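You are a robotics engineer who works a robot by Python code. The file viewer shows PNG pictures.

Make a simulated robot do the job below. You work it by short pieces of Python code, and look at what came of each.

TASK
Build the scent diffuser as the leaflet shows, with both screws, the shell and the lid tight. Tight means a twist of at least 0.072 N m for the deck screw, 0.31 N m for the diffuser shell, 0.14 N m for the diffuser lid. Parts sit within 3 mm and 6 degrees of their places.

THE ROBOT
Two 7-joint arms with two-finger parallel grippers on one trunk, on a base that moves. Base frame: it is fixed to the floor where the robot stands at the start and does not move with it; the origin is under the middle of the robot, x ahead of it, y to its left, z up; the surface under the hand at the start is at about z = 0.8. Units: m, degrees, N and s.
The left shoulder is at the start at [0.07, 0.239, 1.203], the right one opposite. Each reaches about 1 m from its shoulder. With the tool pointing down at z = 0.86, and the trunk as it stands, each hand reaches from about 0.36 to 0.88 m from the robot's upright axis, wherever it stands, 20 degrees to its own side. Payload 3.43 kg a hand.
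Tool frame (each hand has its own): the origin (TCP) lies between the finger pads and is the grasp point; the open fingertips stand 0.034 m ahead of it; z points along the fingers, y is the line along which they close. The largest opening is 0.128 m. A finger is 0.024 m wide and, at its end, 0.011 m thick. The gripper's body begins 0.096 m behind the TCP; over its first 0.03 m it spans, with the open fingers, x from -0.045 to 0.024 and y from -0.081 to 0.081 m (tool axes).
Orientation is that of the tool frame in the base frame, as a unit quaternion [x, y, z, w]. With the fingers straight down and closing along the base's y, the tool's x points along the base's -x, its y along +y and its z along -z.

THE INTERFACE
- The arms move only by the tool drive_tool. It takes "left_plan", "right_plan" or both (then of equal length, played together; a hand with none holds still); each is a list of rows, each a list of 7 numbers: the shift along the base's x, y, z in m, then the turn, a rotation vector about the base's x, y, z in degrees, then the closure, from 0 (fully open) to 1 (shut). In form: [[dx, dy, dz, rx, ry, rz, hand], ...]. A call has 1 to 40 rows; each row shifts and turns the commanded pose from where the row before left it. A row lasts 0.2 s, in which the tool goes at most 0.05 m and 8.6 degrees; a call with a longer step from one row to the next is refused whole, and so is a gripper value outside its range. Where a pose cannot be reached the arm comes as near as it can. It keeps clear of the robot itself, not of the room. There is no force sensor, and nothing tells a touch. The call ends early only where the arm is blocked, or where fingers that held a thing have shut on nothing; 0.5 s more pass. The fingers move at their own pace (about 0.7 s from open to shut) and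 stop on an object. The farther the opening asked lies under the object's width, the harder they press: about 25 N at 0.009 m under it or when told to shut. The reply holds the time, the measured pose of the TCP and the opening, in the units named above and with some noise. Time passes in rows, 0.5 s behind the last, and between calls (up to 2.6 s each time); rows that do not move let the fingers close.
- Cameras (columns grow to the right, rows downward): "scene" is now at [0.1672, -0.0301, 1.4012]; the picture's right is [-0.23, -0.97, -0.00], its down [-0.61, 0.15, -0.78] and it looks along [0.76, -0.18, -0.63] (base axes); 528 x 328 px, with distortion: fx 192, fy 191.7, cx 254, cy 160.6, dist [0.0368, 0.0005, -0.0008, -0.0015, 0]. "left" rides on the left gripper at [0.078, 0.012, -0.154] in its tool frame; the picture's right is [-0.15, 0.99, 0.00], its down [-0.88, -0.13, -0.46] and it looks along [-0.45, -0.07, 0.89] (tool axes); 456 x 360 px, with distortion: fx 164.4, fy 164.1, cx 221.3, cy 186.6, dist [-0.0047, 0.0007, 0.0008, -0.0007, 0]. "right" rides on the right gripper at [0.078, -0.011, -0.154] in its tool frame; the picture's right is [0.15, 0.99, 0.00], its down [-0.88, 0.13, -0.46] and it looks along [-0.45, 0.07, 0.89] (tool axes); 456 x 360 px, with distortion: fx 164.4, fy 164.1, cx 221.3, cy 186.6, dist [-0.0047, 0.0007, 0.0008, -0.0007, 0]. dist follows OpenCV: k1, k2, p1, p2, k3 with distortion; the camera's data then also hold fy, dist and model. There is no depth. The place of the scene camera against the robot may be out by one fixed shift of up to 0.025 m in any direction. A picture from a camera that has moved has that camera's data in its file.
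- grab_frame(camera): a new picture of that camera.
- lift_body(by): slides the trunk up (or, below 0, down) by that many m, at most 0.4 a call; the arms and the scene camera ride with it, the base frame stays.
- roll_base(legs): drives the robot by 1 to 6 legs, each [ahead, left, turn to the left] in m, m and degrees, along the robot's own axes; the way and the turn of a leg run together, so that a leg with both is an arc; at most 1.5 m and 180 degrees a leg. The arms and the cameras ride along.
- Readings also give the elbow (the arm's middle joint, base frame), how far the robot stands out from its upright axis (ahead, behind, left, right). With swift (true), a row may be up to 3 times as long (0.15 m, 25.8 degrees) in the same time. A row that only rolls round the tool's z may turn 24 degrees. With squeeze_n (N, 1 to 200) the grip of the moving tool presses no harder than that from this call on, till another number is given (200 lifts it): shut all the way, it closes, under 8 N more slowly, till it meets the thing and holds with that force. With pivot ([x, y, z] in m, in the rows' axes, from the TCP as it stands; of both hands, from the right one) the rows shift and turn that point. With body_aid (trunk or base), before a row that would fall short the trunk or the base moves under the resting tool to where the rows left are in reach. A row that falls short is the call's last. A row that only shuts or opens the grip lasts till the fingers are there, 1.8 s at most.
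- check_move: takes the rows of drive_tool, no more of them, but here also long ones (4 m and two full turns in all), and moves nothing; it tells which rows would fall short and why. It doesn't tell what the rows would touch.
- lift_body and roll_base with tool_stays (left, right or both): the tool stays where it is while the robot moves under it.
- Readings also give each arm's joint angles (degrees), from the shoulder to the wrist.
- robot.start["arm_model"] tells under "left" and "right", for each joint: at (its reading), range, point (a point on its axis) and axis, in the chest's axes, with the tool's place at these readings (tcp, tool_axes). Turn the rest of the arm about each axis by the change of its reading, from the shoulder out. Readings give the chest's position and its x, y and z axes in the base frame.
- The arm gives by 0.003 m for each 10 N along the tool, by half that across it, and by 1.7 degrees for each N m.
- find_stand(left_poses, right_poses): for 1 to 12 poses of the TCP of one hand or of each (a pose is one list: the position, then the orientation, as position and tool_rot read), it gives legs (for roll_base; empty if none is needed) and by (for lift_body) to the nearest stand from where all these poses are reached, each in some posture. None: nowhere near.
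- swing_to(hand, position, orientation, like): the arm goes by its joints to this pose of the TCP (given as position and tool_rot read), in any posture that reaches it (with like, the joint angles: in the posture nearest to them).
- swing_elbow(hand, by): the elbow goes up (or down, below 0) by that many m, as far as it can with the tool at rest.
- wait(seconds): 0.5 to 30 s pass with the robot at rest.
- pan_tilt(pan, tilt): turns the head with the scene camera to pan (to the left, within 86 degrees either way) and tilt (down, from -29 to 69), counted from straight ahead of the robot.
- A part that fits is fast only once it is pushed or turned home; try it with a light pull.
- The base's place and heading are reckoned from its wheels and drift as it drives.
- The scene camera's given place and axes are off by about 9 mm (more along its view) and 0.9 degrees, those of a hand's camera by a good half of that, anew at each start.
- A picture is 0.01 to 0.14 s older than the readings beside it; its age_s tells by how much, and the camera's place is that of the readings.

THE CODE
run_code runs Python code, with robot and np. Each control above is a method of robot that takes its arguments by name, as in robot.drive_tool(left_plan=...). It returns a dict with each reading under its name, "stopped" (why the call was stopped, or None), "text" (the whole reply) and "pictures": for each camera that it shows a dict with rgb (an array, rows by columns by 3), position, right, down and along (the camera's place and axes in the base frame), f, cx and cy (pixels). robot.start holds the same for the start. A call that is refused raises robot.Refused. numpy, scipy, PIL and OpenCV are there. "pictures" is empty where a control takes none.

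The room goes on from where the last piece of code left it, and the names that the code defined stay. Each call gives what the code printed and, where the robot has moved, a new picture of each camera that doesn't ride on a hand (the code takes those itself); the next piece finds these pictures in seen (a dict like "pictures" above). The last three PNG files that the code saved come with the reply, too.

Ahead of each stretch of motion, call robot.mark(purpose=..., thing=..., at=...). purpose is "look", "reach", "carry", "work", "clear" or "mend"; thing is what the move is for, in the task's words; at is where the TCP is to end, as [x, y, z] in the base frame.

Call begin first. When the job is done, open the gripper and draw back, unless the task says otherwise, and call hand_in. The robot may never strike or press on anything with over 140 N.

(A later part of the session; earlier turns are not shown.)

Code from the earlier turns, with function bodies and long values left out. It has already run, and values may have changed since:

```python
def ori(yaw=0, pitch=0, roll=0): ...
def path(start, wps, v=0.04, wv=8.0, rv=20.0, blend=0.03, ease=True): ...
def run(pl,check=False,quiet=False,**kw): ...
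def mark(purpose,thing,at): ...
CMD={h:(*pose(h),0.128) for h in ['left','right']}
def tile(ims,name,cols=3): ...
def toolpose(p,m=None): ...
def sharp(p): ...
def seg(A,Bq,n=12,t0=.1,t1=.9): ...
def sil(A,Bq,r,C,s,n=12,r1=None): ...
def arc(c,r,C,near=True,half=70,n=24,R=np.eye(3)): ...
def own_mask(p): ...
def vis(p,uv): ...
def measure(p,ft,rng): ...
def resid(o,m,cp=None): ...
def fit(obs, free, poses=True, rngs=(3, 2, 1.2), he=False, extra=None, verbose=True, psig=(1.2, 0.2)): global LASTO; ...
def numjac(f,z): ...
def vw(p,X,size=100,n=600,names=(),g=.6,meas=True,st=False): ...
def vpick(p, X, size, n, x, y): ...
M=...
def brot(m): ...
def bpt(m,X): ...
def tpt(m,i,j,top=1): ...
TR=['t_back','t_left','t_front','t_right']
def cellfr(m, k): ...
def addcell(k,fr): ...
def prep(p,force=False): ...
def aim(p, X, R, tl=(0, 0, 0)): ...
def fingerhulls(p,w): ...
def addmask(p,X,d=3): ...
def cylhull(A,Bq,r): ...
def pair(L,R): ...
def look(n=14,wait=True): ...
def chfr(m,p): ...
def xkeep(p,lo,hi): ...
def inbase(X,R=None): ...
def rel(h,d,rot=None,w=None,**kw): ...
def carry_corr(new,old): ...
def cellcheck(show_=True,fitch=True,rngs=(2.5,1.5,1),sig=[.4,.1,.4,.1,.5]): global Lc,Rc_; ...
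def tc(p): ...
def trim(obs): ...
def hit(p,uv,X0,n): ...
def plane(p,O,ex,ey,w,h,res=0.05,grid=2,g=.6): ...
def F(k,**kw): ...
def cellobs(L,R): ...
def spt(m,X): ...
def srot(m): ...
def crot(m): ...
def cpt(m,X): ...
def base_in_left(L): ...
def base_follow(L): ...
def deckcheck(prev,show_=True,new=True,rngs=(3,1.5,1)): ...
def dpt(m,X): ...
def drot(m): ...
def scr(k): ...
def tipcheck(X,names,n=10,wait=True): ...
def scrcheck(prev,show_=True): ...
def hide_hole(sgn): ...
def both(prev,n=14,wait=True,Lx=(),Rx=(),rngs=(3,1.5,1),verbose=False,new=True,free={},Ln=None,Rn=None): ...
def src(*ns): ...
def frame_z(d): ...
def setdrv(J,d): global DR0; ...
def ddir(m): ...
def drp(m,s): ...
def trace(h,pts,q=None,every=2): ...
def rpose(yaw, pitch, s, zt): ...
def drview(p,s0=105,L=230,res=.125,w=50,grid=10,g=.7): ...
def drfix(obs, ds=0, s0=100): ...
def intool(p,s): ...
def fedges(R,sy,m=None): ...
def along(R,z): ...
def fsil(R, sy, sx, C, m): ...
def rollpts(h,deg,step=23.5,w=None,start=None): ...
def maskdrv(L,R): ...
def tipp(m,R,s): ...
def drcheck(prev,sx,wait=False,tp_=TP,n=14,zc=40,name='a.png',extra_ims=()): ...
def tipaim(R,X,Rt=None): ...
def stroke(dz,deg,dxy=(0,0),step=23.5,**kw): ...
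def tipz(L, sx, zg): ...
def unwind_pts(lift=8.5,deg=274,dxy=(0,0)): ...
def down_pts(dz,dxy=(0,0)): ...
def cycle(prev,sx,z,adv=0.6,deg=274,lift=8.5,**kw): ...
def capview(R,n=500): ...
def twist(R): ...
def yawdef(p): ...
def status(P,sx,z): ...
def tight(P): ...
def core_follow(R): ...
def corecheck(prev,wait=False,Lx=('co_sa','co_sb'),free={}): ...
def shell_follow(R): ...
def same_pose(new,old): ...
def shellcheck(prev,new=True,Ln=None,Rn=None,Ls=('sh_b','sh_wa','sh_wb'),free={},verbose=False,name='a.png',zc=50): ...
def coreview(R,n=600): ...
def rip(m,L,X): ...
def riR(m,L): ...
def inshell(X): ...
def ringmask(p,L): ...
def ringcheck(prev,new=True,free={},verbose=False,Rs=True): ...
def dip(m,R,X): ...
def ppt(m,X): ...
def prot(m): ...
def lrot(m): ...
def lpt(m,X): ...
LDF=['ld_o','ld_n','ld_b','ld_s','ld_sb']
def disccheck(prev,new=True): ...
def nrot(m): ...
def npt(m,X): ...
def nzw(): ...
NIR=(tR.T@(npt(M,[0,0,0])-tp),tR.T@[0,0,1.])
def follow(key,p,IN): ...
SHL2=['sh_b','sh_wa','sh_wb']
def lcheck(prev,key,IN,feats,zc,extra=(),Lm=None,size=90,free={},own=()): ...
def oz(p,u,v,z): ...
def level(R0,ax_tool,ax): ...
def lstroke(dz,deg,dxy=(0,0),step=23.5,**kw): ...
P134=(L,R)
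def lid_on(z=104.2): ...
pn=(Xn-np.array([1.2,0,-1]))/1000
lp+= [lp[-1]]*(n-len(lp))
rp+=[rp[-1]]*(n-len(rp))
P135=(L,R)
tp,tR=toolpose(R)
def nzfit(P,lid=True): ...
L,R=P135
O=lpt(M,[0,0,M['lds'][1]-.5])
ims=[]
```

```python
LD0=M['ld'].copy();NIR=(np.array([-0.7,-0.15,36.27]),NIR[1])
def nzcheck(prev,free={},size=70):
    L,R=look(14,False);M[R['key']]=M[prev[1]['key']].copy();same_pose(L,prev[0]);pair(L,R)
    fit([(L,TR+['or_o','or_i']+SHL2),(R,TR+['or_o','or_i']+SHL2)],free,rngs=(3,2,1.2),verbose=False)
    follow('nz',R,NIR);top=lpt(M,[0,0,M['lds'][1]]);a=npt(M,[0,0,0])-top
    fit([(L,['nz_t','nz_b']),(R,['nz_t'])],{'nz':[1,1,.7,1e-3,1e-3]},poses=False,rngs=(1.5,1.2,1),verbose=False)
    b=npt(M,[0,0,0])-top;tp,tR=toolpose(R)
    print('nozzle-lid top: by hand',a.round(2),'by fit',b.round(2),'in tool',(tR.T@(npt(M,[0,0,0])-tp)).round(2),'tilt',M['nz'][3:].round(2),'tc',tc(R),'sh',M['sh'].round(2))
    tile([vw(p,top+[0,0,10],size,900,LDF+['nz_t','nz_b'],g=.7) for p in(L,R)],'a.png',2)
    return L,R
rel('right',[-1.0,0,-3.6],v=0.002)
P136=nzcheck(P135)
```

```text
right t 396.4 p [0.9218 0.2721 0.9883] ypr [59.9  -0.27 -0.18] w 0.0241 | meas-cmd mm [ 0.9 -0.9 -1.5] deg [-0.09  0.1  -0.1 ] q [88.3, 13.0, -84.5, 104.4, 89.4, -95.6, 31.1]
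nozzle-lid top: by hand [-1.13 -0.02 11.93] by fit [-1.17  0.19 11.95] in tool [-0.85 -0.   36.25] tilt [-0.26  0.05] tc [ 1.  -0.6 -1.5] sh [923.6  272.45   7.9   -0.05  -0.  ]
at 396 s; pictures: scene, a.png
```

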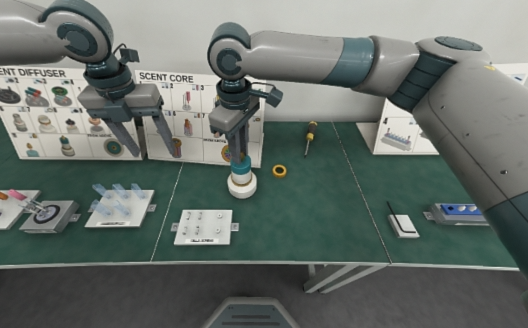

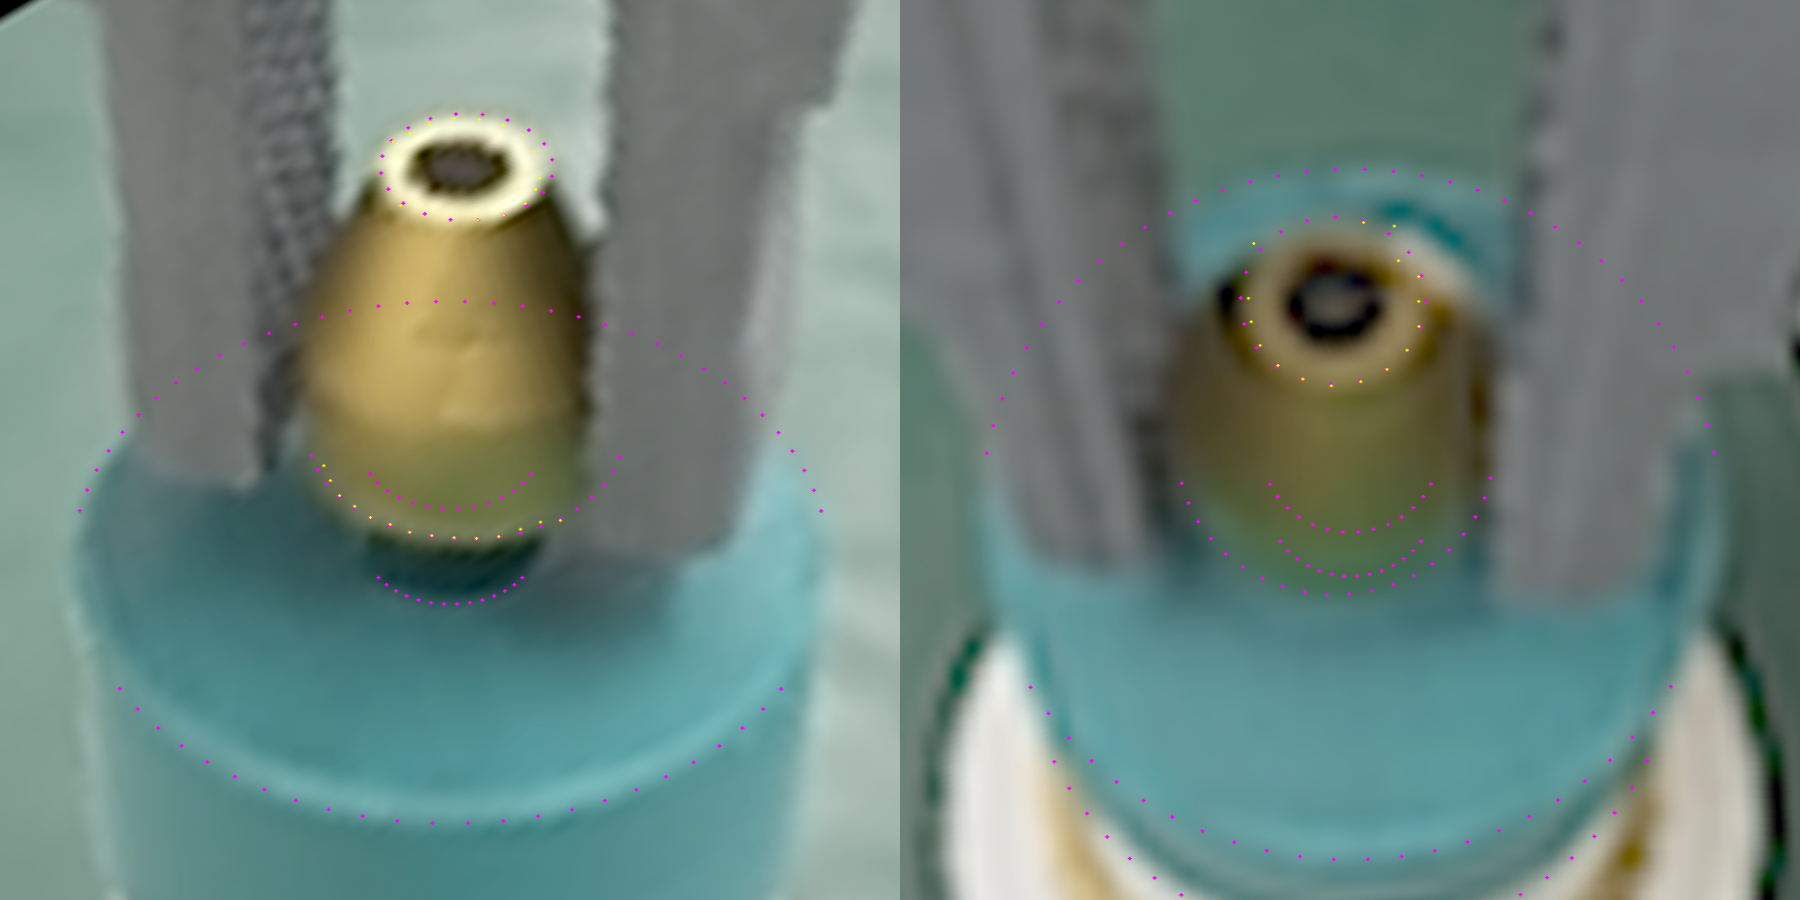

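```python
rel('right',[1.0,0,-0.7],v=0.002)
P137=nzcheck(P136)
```

```text
right t 397.0 p [0.9235 0.2725 0.9883] ypr [59.9  -0.27 -0.18] w 0.0241 | meas-cmd mm [ 1.6 -0.4 -0.8] deg [-0.09  0.1  -0.1 ] q [88.2, 13.0, -84.6, 104.3, 89.4, -95.6, 31.0]
nozzle-lid top: by hand [-0.94  0.02 11.74] by fit [-1.22  0.22 11.8 ] in tool [-0.73  0.19 36.21] tilt [-0.31  0.12] tc [ 0.2 -0.5 -1. ] sh [923.6  272.45   7.9   -0.05  -0.  ]
at 397 s; pictures: scene, a.png
```

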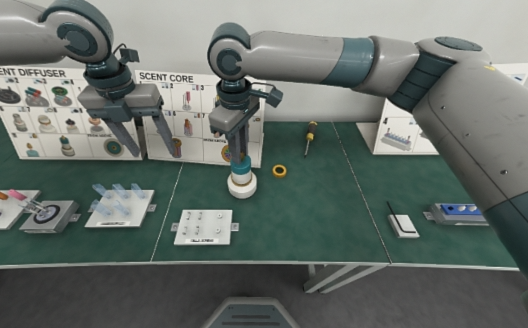

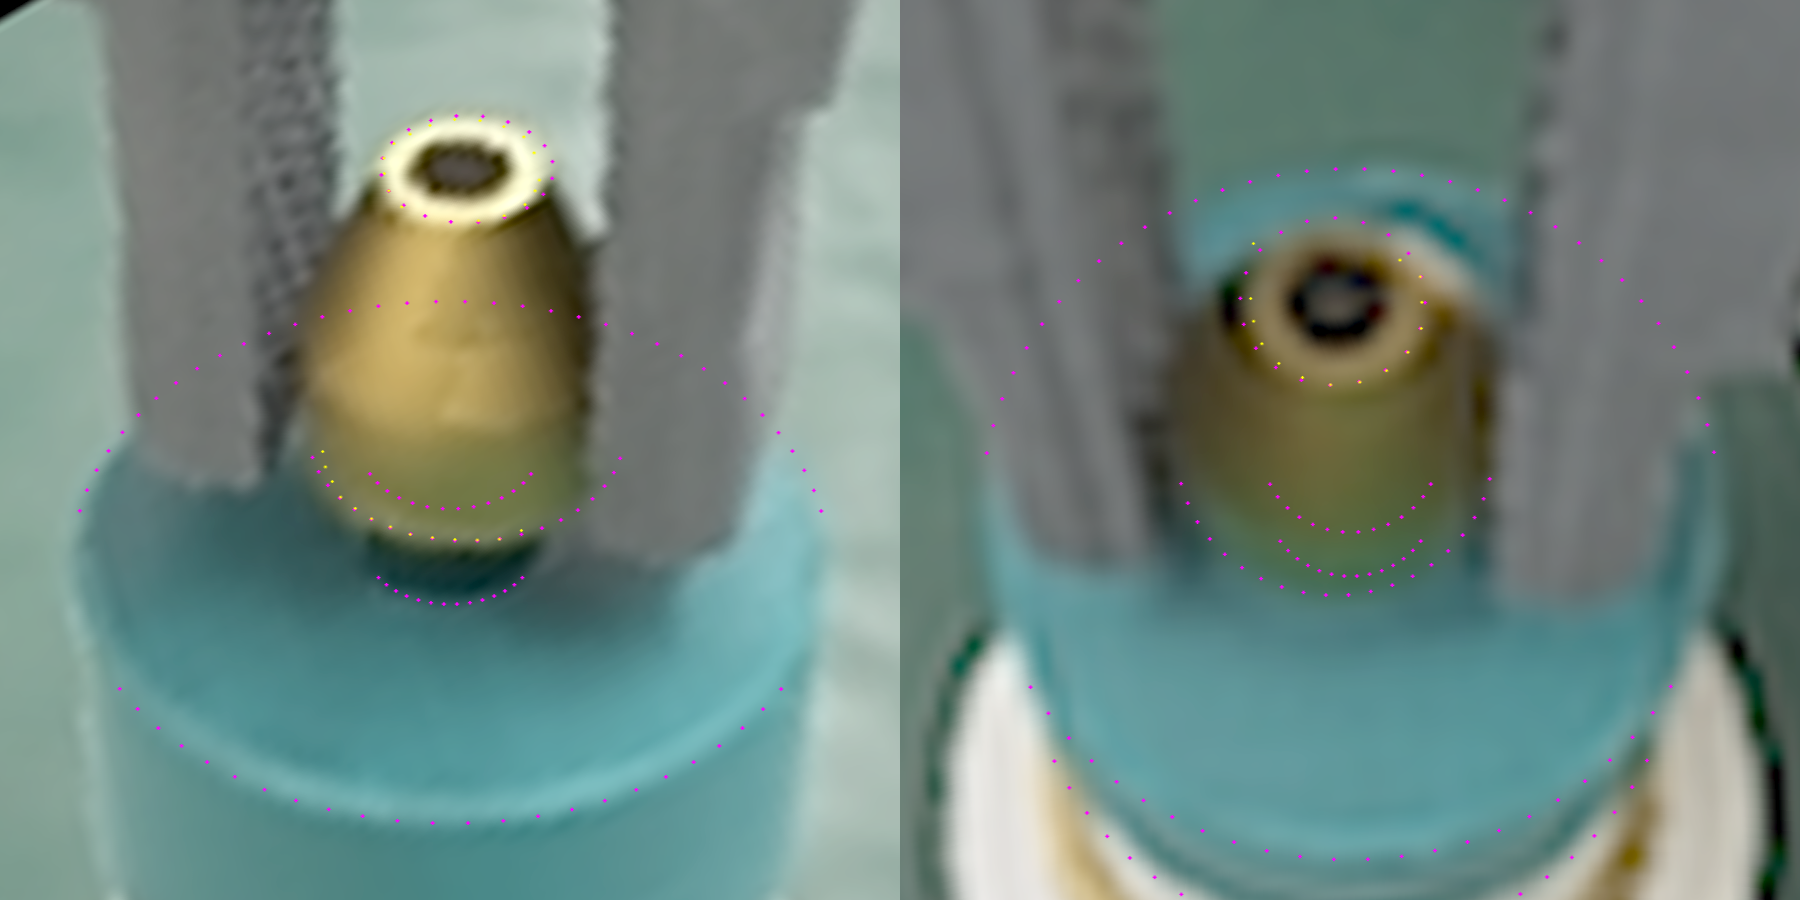

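```python
rel('right',[0.9,0,-0.6],v=0.002)
P138=nzcheck(P137)
```

```text
right t 397.5 p [0.9242 0.2726 0.9877] ypr [59.9  -0.27 -0.18] w 0.0241 | meas-cmd mm [ 1.4 -0.4 -0.8] deg [-0.09  0.1  -0.1 ] q [88.2, 13.0, -84.6, 104.1, 89.4, -95.6, 30.8]
nozzle-lid top: by hand [-0.05 -0.03 11.04] by fit [ 0.2   0.05 11.07] in tool [-0.9  -0.33 36.23] tilt [-0.31  0.11] tc [ 0.2 -0.6 -1.1] sh [923.6  272.45   7.9   -0.05  -0.  ]
at 397 s; pictures: scene, a.png
```

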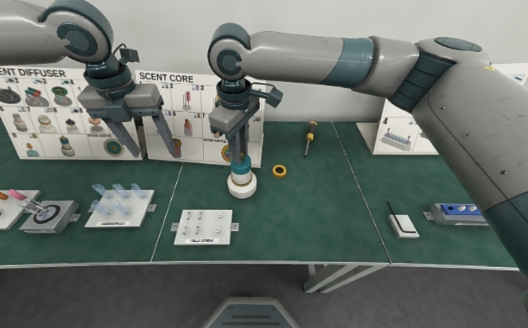

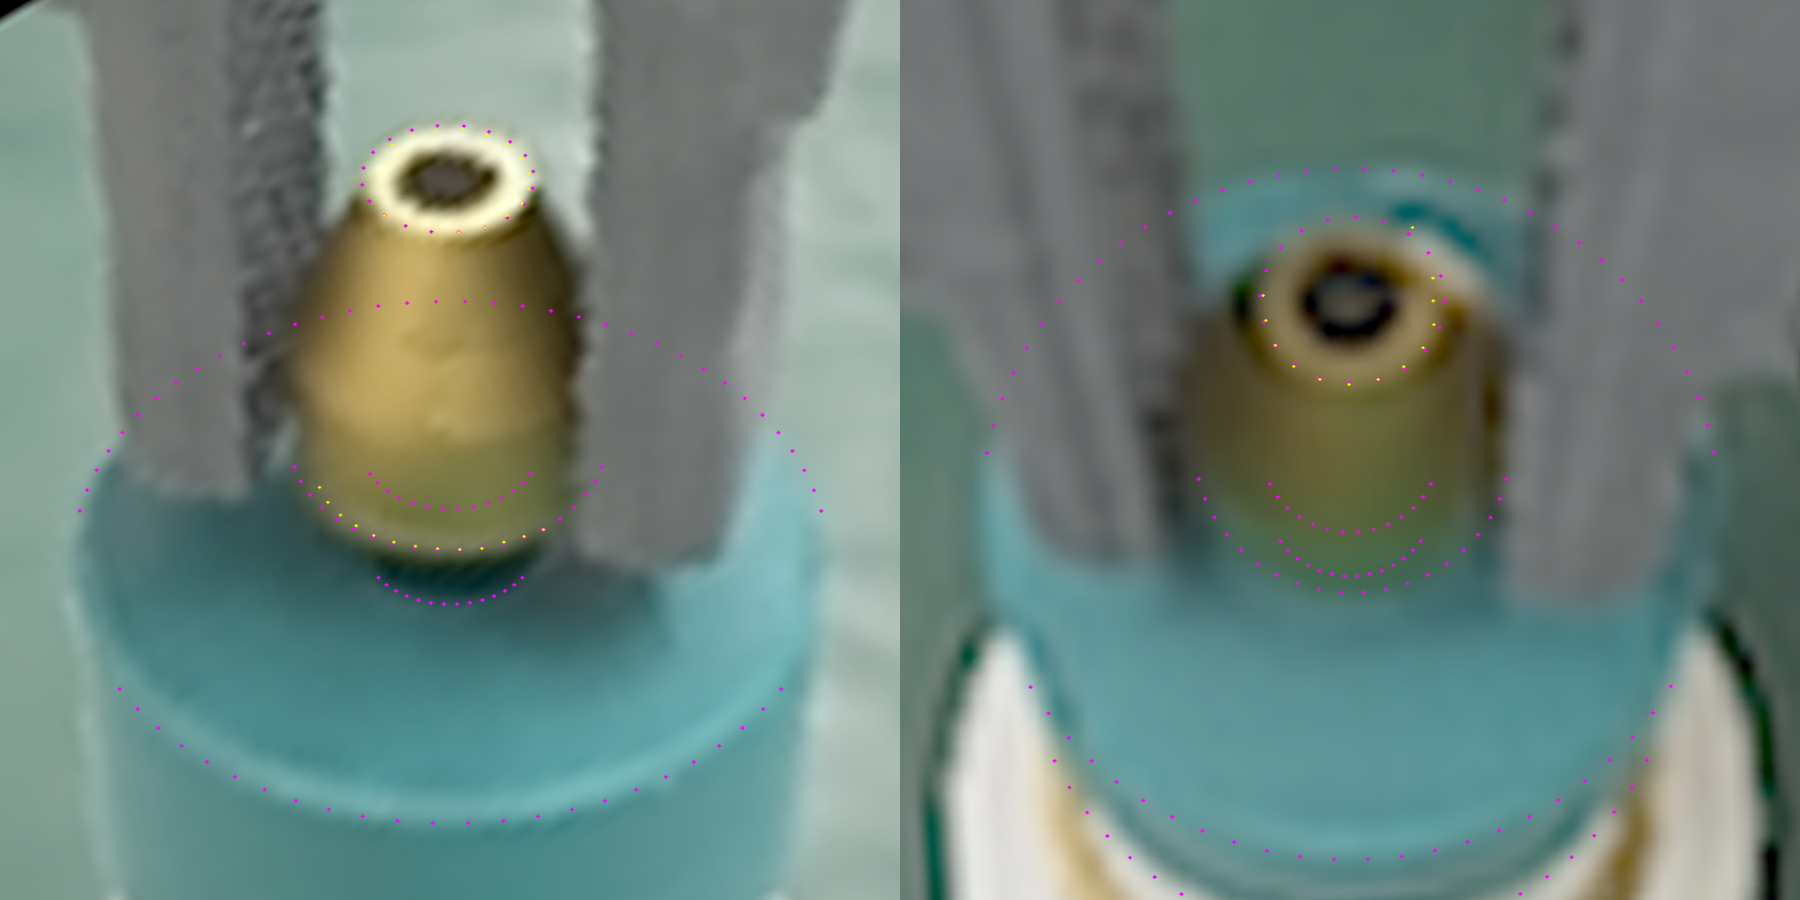

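```python
mark('work','nozzle',CMD['right'][0]+[0,0,-.011])
rel('right',[-0.2,0,-6],v=0.002)
P139=nzcheck(P138)
```

```text
right t 398.6 p [0.924  0.2718 0.9825] ypr [59.9  -0.27 -0.18] w 0.0241 | meas-cmd mm [ 1.5 -1.1 -0. ] deg [-0.09  0.1  -0.1 ] q [87.7, 13.1, -84.9, 104.2, 88.8, -95.3, 30.8]
nozzle-lid top: by hand [ 0.49 -0.31  6.28] by fit [ 0.81 -0.15  6.09] in tool [-1.   -0.34 36.47] tilt [-0.25  0.14] tc [ 1.  -0.9  0.1] sh [923.6  272.45   7.9   -0.05  -0.  ]
at 399 s; pictures: scene, a.png
```

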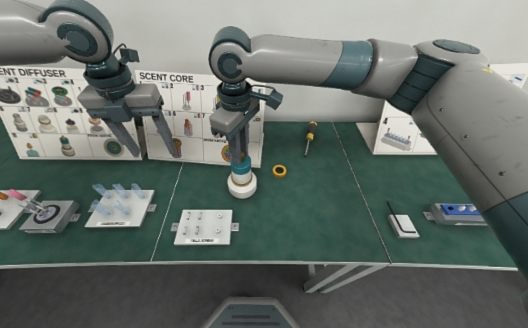

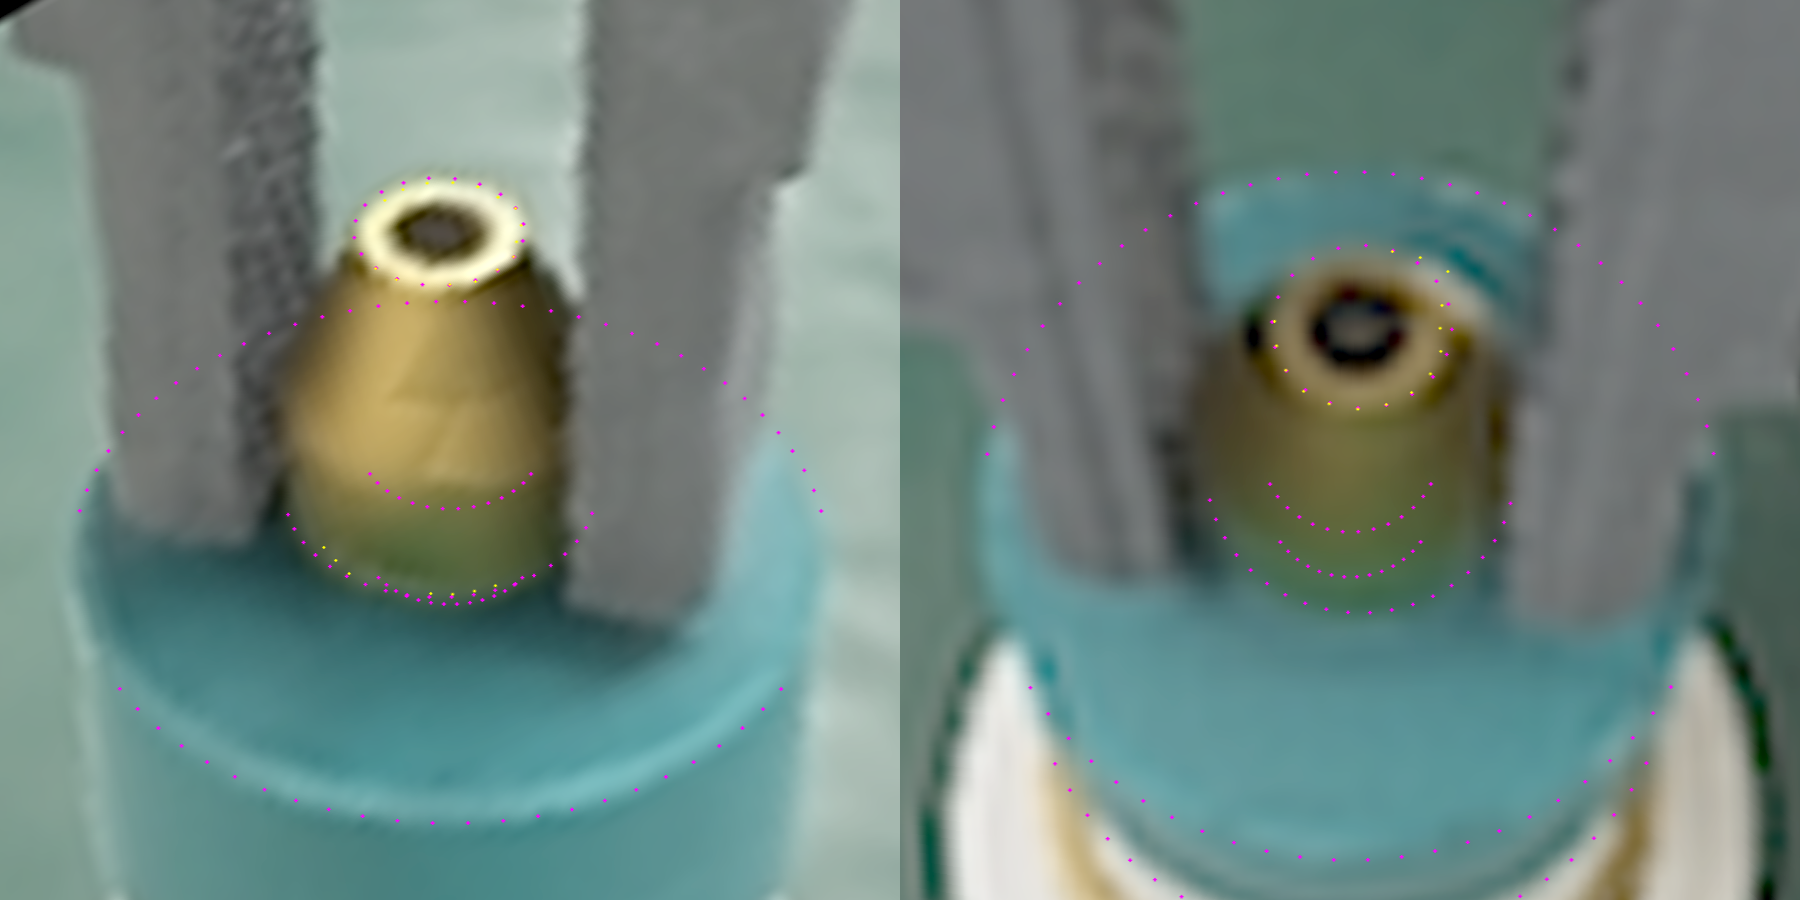

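```python
rel('right',[-0.4,0.2,-11.5],v=0.003)
P140=nzcheck(P139)
```

```text
right t 399.9 p [0.9233 0.2724 0.9778] ypr [59.9  -0.07 -0.34] w 0.0241 | meas-cmd mm [ 1.2 -0.8  6.8] deg [ 0.01 -0.13 -0.1 ] q [87.3, 13.1, -85.1, 104.2, 88.2, -95.0, 30.7]
nozzle-lid top: by hand [ 0.14 -0.05  1.76] by fit [0.55 0.24 1.5 ] in tool [-1.15 -0.35 36.54] tilt [-0.19 -0.11] tc [ 0.8 -0.9  7.1] sh [923.6  272.45   7.9   -0.05  -0.  ]
at 400 s; pictures: scene, a.png
```

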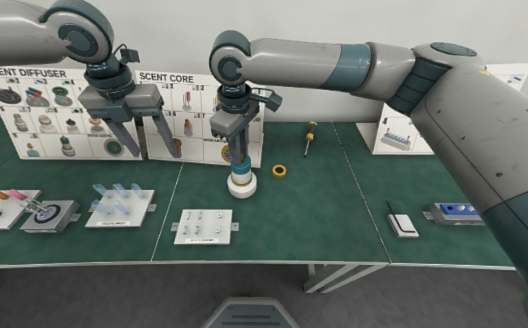

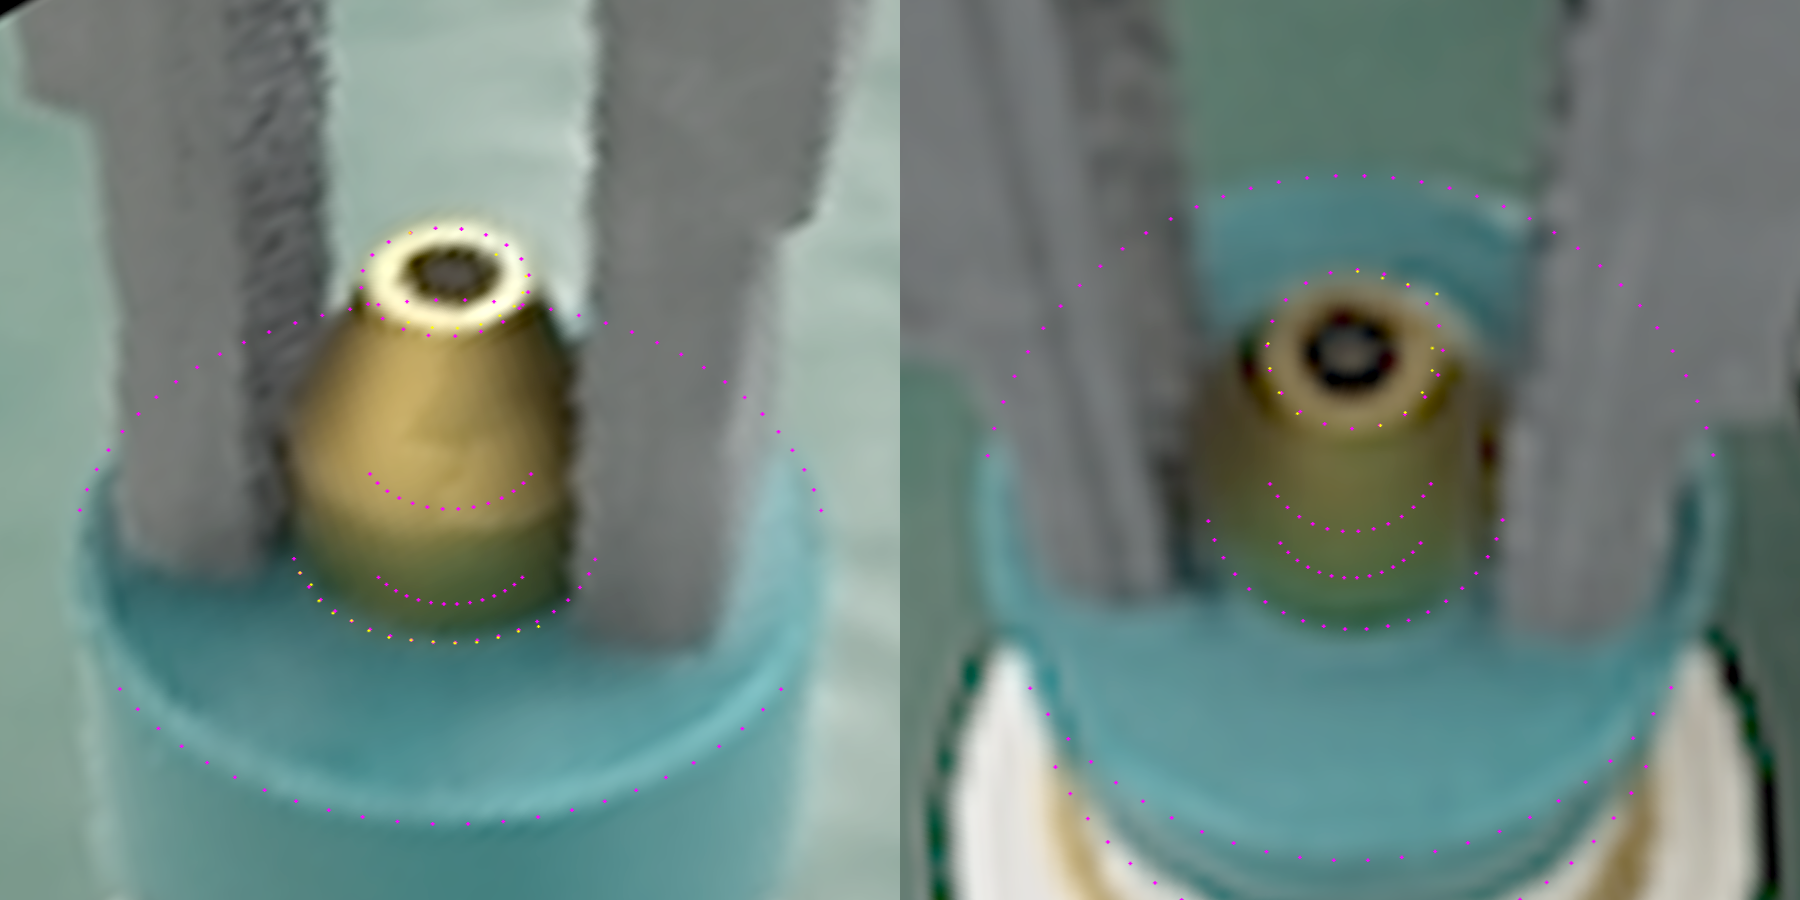

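```python
rel('right',[0,0,-3.5],v=0.002)
P141=nzcheck(P140)
```

```text
right t 400.6 p [0.9238 0.2723 0.9765] ypr [60.01 -0.02 -0.11] w 0.0241 | meas-cmd mm [ 1.6 -0.9  9. ] deg [0.16 0.04 0.01] q [87.2, 13.0, -85.1, 103.9, 88.2, -94.9, 30.4]
nozzle-lid top: by hand [0.25 0.07 0.53] by fit [0.34 0.33 1.56] in tool [-0.97 -0.11 35.24] tilt [-0.06 -0.02] tc [ 1.  -0.8  9.4] sh [923.6  272.45   7.9   -0.05  -0.  ]
at 401 s; pictures: scene, a.png
```

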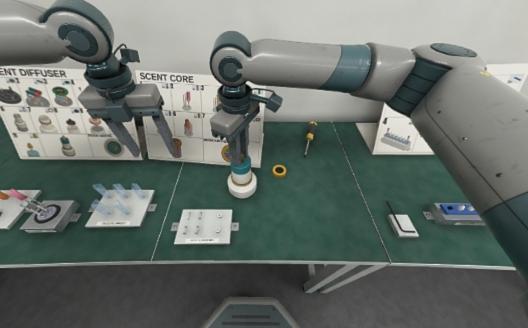

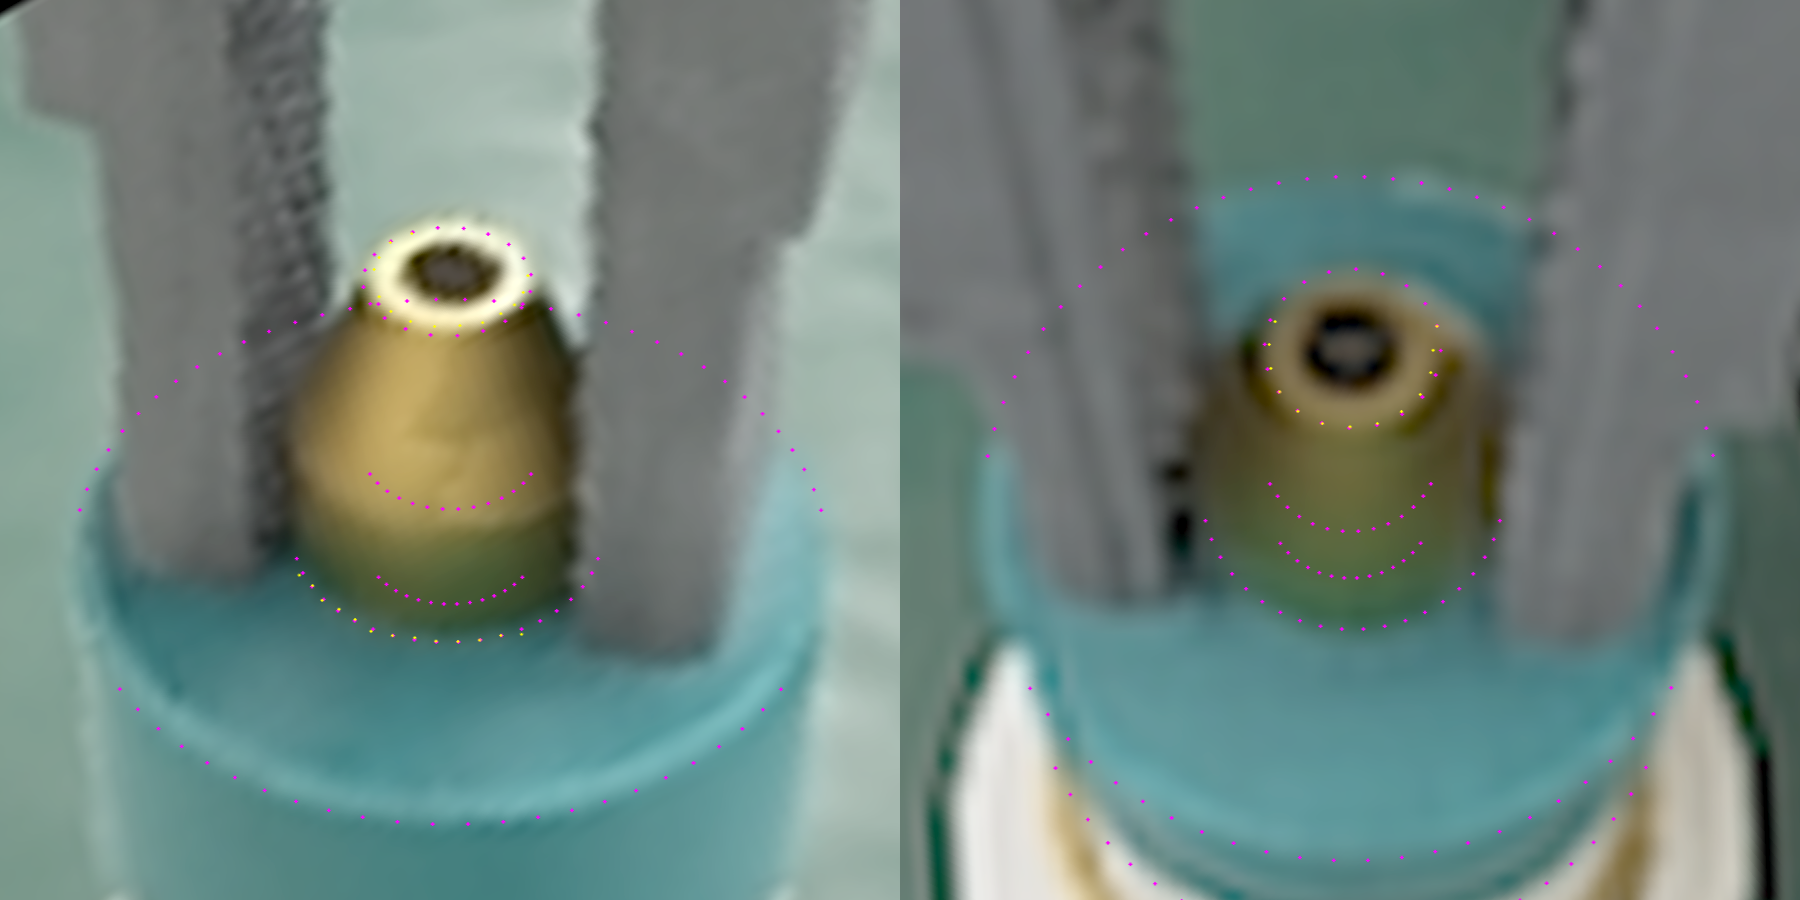

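```python
NIR=(np.array([-0.8,-0.15,35.2]),NIR[1]);SH0=M['sh'].copy()
rel('right',[0,0,14],v=0.004)
L,R=look(14,False);M[R['key']]=M[P141[1]['key']].copy();same_pose(L,P141[0]);pair(L,R);P142=(L,R)
fit([(L,TR+['or_o','or_i']),(R,TR+['or_o','or_i'])],{},verbose=False)
follow('nz',R,NIR);print(npt(M,[0,0,0])-lpt(M,[0,0,M['lds'][1]]),tc(R))
tile([vw(p,spt(M,[0,0,80]),200,900,LDF+SHL2+['nz_b'],g=.7,meas=False) for p in(P141[0],L)],'a.png',2)
```

```text
right t 402.0 p [0.924  0.2723 0.9801] ypr [59.9  -0.25 -0.07] w 0.0241 | meas-cmd mm [ 1.9 -0.8 -1.4] deg [-0.02  0.19 -0.1 ] q [87.5, 13.0, -84.8, 104.3, 88.6, -95.4, 31.0]
[0.168  0.0396 4.5108] [ 1.  -0.8 -1.7]
at 402 s; pictures: scene, a.png
```

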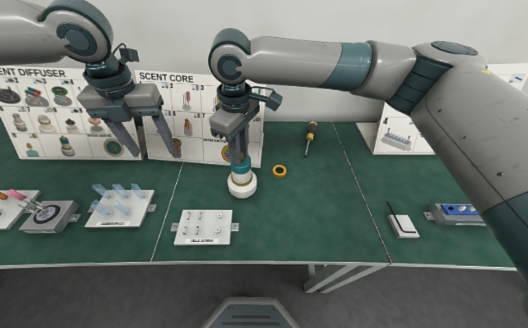

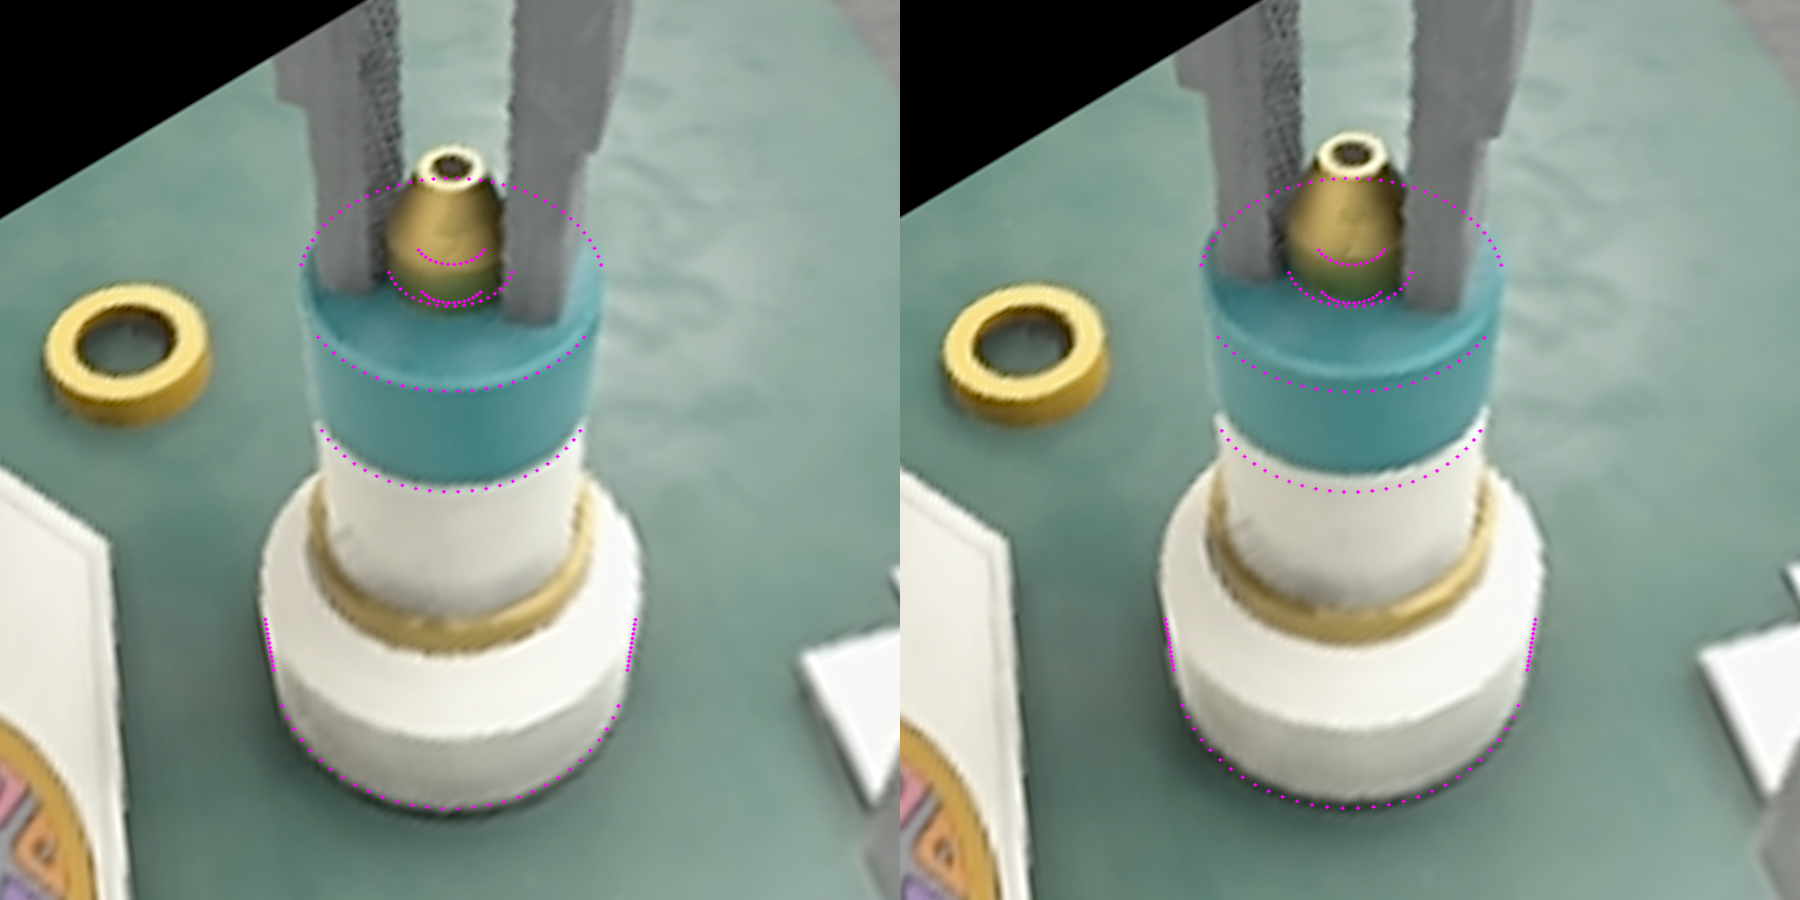

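```python
p,R_,w=CMD['right'];p1=p+np.array([0,0,-4.3])/1000
run({'right':[((p+p1)/2,R_,0.0),(p1,R_,0.0)]})
end=np.array([0.90,0.06,1.04])
mark('clear','nozzle',end)
st=(p1,R_,0.06)
pts=[st]+path(st,[(p1+[0,0,.065],R_,0.07),(end,ori(15),0.078)],blend=0.015)
run({'right':pts})
L,R=look(14);same_pose(L,P141[0]);pair(L,R);P143=(L,R)
fit([(L,TR+['or_o','or_i']+SHL2),(R,TR+['or_o','or_i']+SHL2)],{'sh':[3,3,1e-3,1e-3,1e-3]},rngs=(4,3,2,1.2))
lid_on(103.1)
fit([(L,['ld_o','ld_n','ld_b']),(R,['ld_o','ld_n','ld_b'])],{'ld':[1,1,1,1e-3,1e-3]},poses=False,rngs=(2,1.5,1.2))
X=lpt(M,[0,0,M['lds'][1]+1.2]);M['nz']=np.array([X[0],X[1],X[2]-M['zt'],0,0])
fit([(L,['nz_t','nz_b']),(R,['nz_t','nz_b'])],{'nz':[1,1,1,1e-3,1e-3]},poses=False,rngs=(1.5,1.2,1))
print(inshell(lpt(M,[0,0,0])),inshell(npt(M,[0,0,0])))
tile([vw(p,spt(M,[0,0,80]),220,900,[],g=.8,meas=False) for p in(L,R)],'a.png',2)
tile([vw(p,spt(M,[0,0,135]),90,900,[],g=.7,meas=False) for p in(L,R)],'b.png',2)
```

```text
right t 402.8 p [0.9248 0.2732 0.9779] ypr [60.01 -0.4  -0.27] w 0.0241 | meas-cmd mm [ 2.6 -0.   0.7] deg [-0.25  0.09  0.01] q [87.3, 12.9, -85.0, 104.1, 88.3, -95.3, 30.9]
right t 406.5 p [0.9019 0.0591 1.0392] ypr [15.16 -0.14  0.09] w 0.0781 | meas-cmd mm [ 1.9 -0.9 -0.8] deg [0.05 0.15 0.16] q [92.3, 42.2, -80.2, 121.2, 97.2, -98.6, 64.3]
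sh [923.12 271.48   7.9   -0.05   0.  ] +- [0.19 0.25 0.   0.   0.  ]
P345 [ 0.1  -1.3  -0.82 -0.02  0.13  0.02] +- [0.68 0.51 0.67 0.12 0.13 0.07]
P346 [ 0.02  1.65  0.24  0.02 -0.17  0.01] +- [0.73 0.46 0.64 0.11 0.13 0.07]
P345 left t_back:8/0.22 t_left:13/0.18 t_front:9/0.08 t_right:5/0.20 or_o:24/0.09 or_i:24/0.07 sh_b:30/0.13 sh_wa:12/0.05 sh_wb:12/0.10
P346 right t_back:20/0.07 t_left:13/0.03 t_front:20/0.06 t_right:13/0.05 or_o:24/0.22 or_i:24/0.07 sh_b:25/0.18 sh_wa:0/0.00 sh_wb:12/0.05
ld [922.93 271.6  111.1   -0.05  -0.  ] +- [0.12 0.09 0.1  0.   0.  ]
P345 left ld_o:34/0.35 ld_n:19/0.22 ld_b:24/0.09
P346 right ld_o:27/0.06 ld_n:22/0.18 ld_b:24/0.16
nz [922.82 271.64 142.08   0.    -0.  ] +- [0.13 0.15 0.16 0.   0.  ]
P345 left nz_t:16/0.21 nz_b:20/0.10
P346 right nz_t:9/0.45 nz_b:20/0.06
[ -0.1929   0.0255 103.1959] [ -0.2992   0.0411 134.1827]
at 407 s; pictures: scene, a.png, b.png
```

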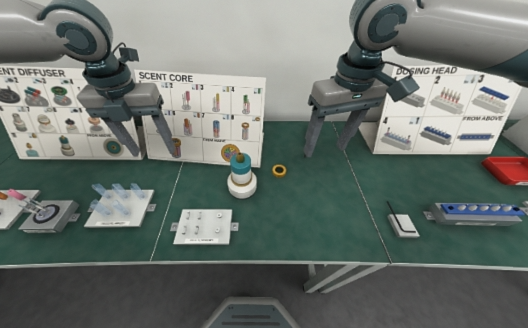

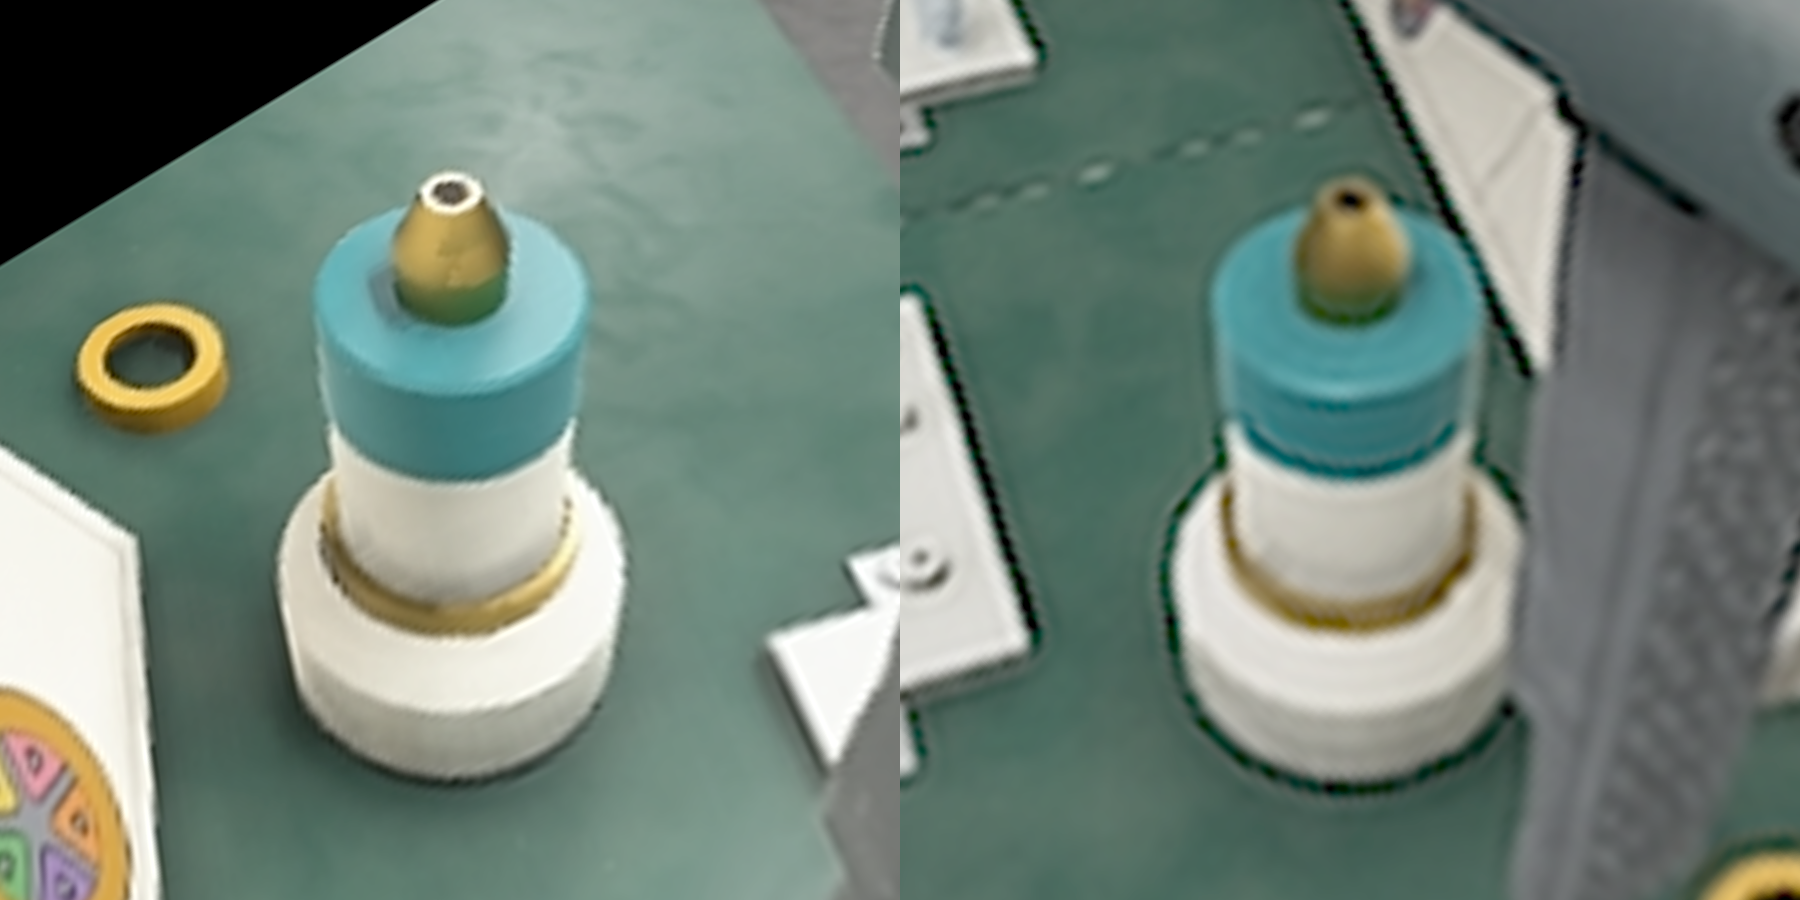

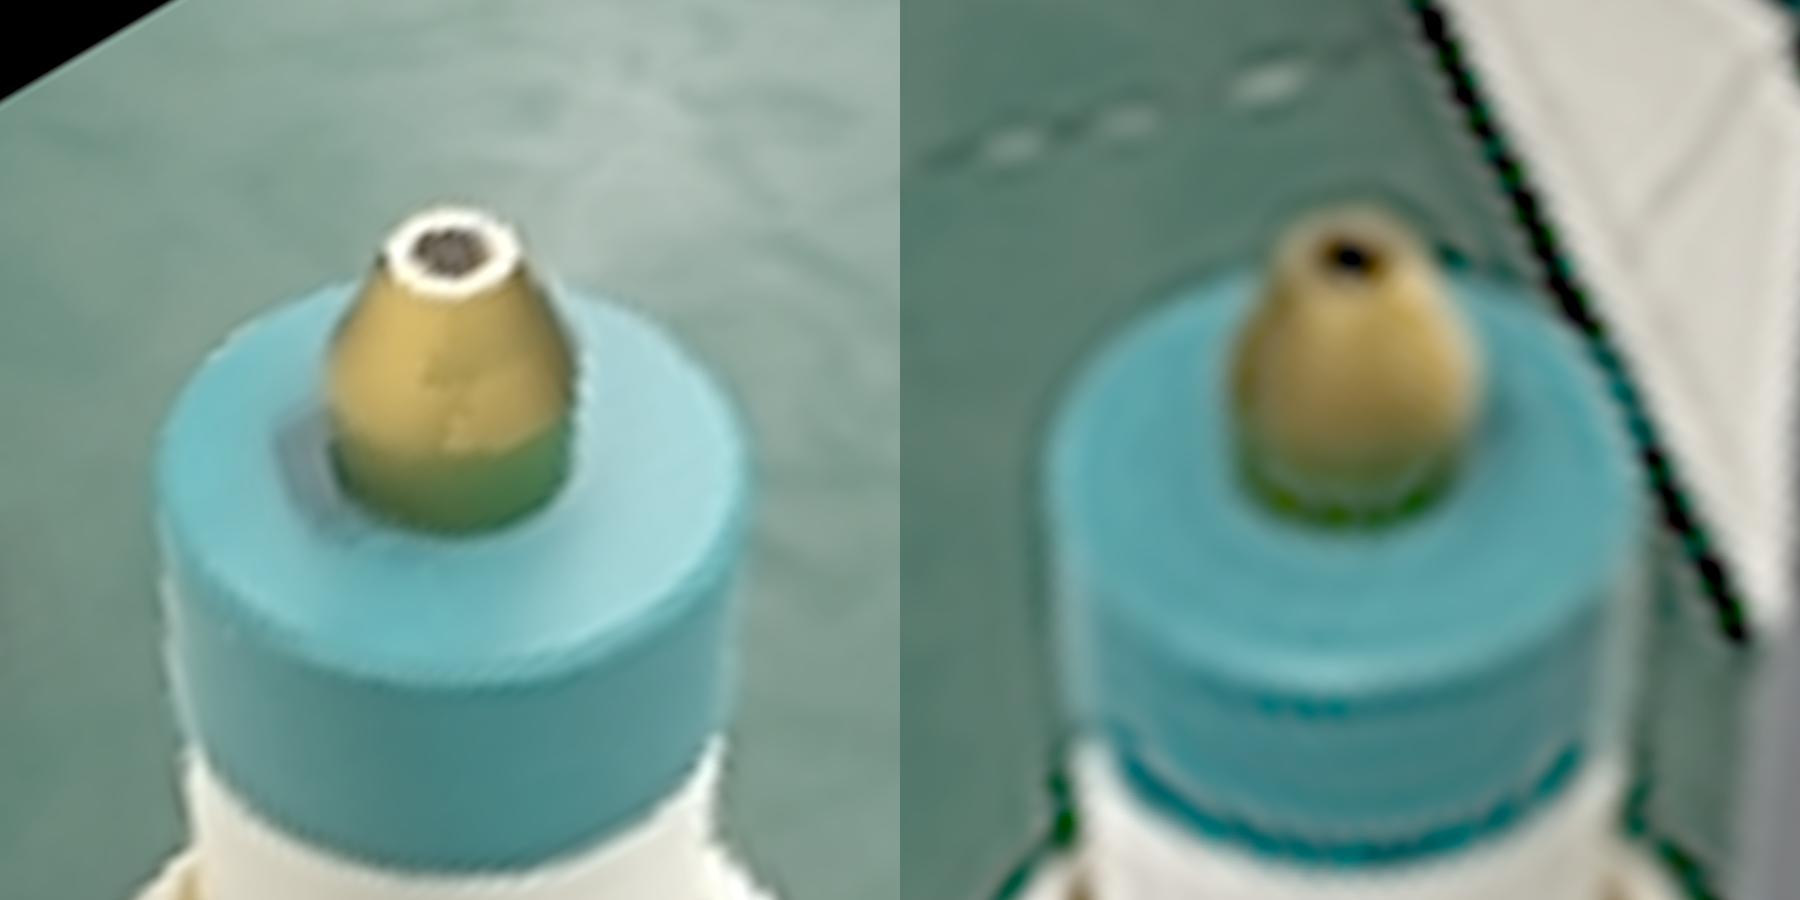

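Request:
hand_in()

```text
Handed in.
```

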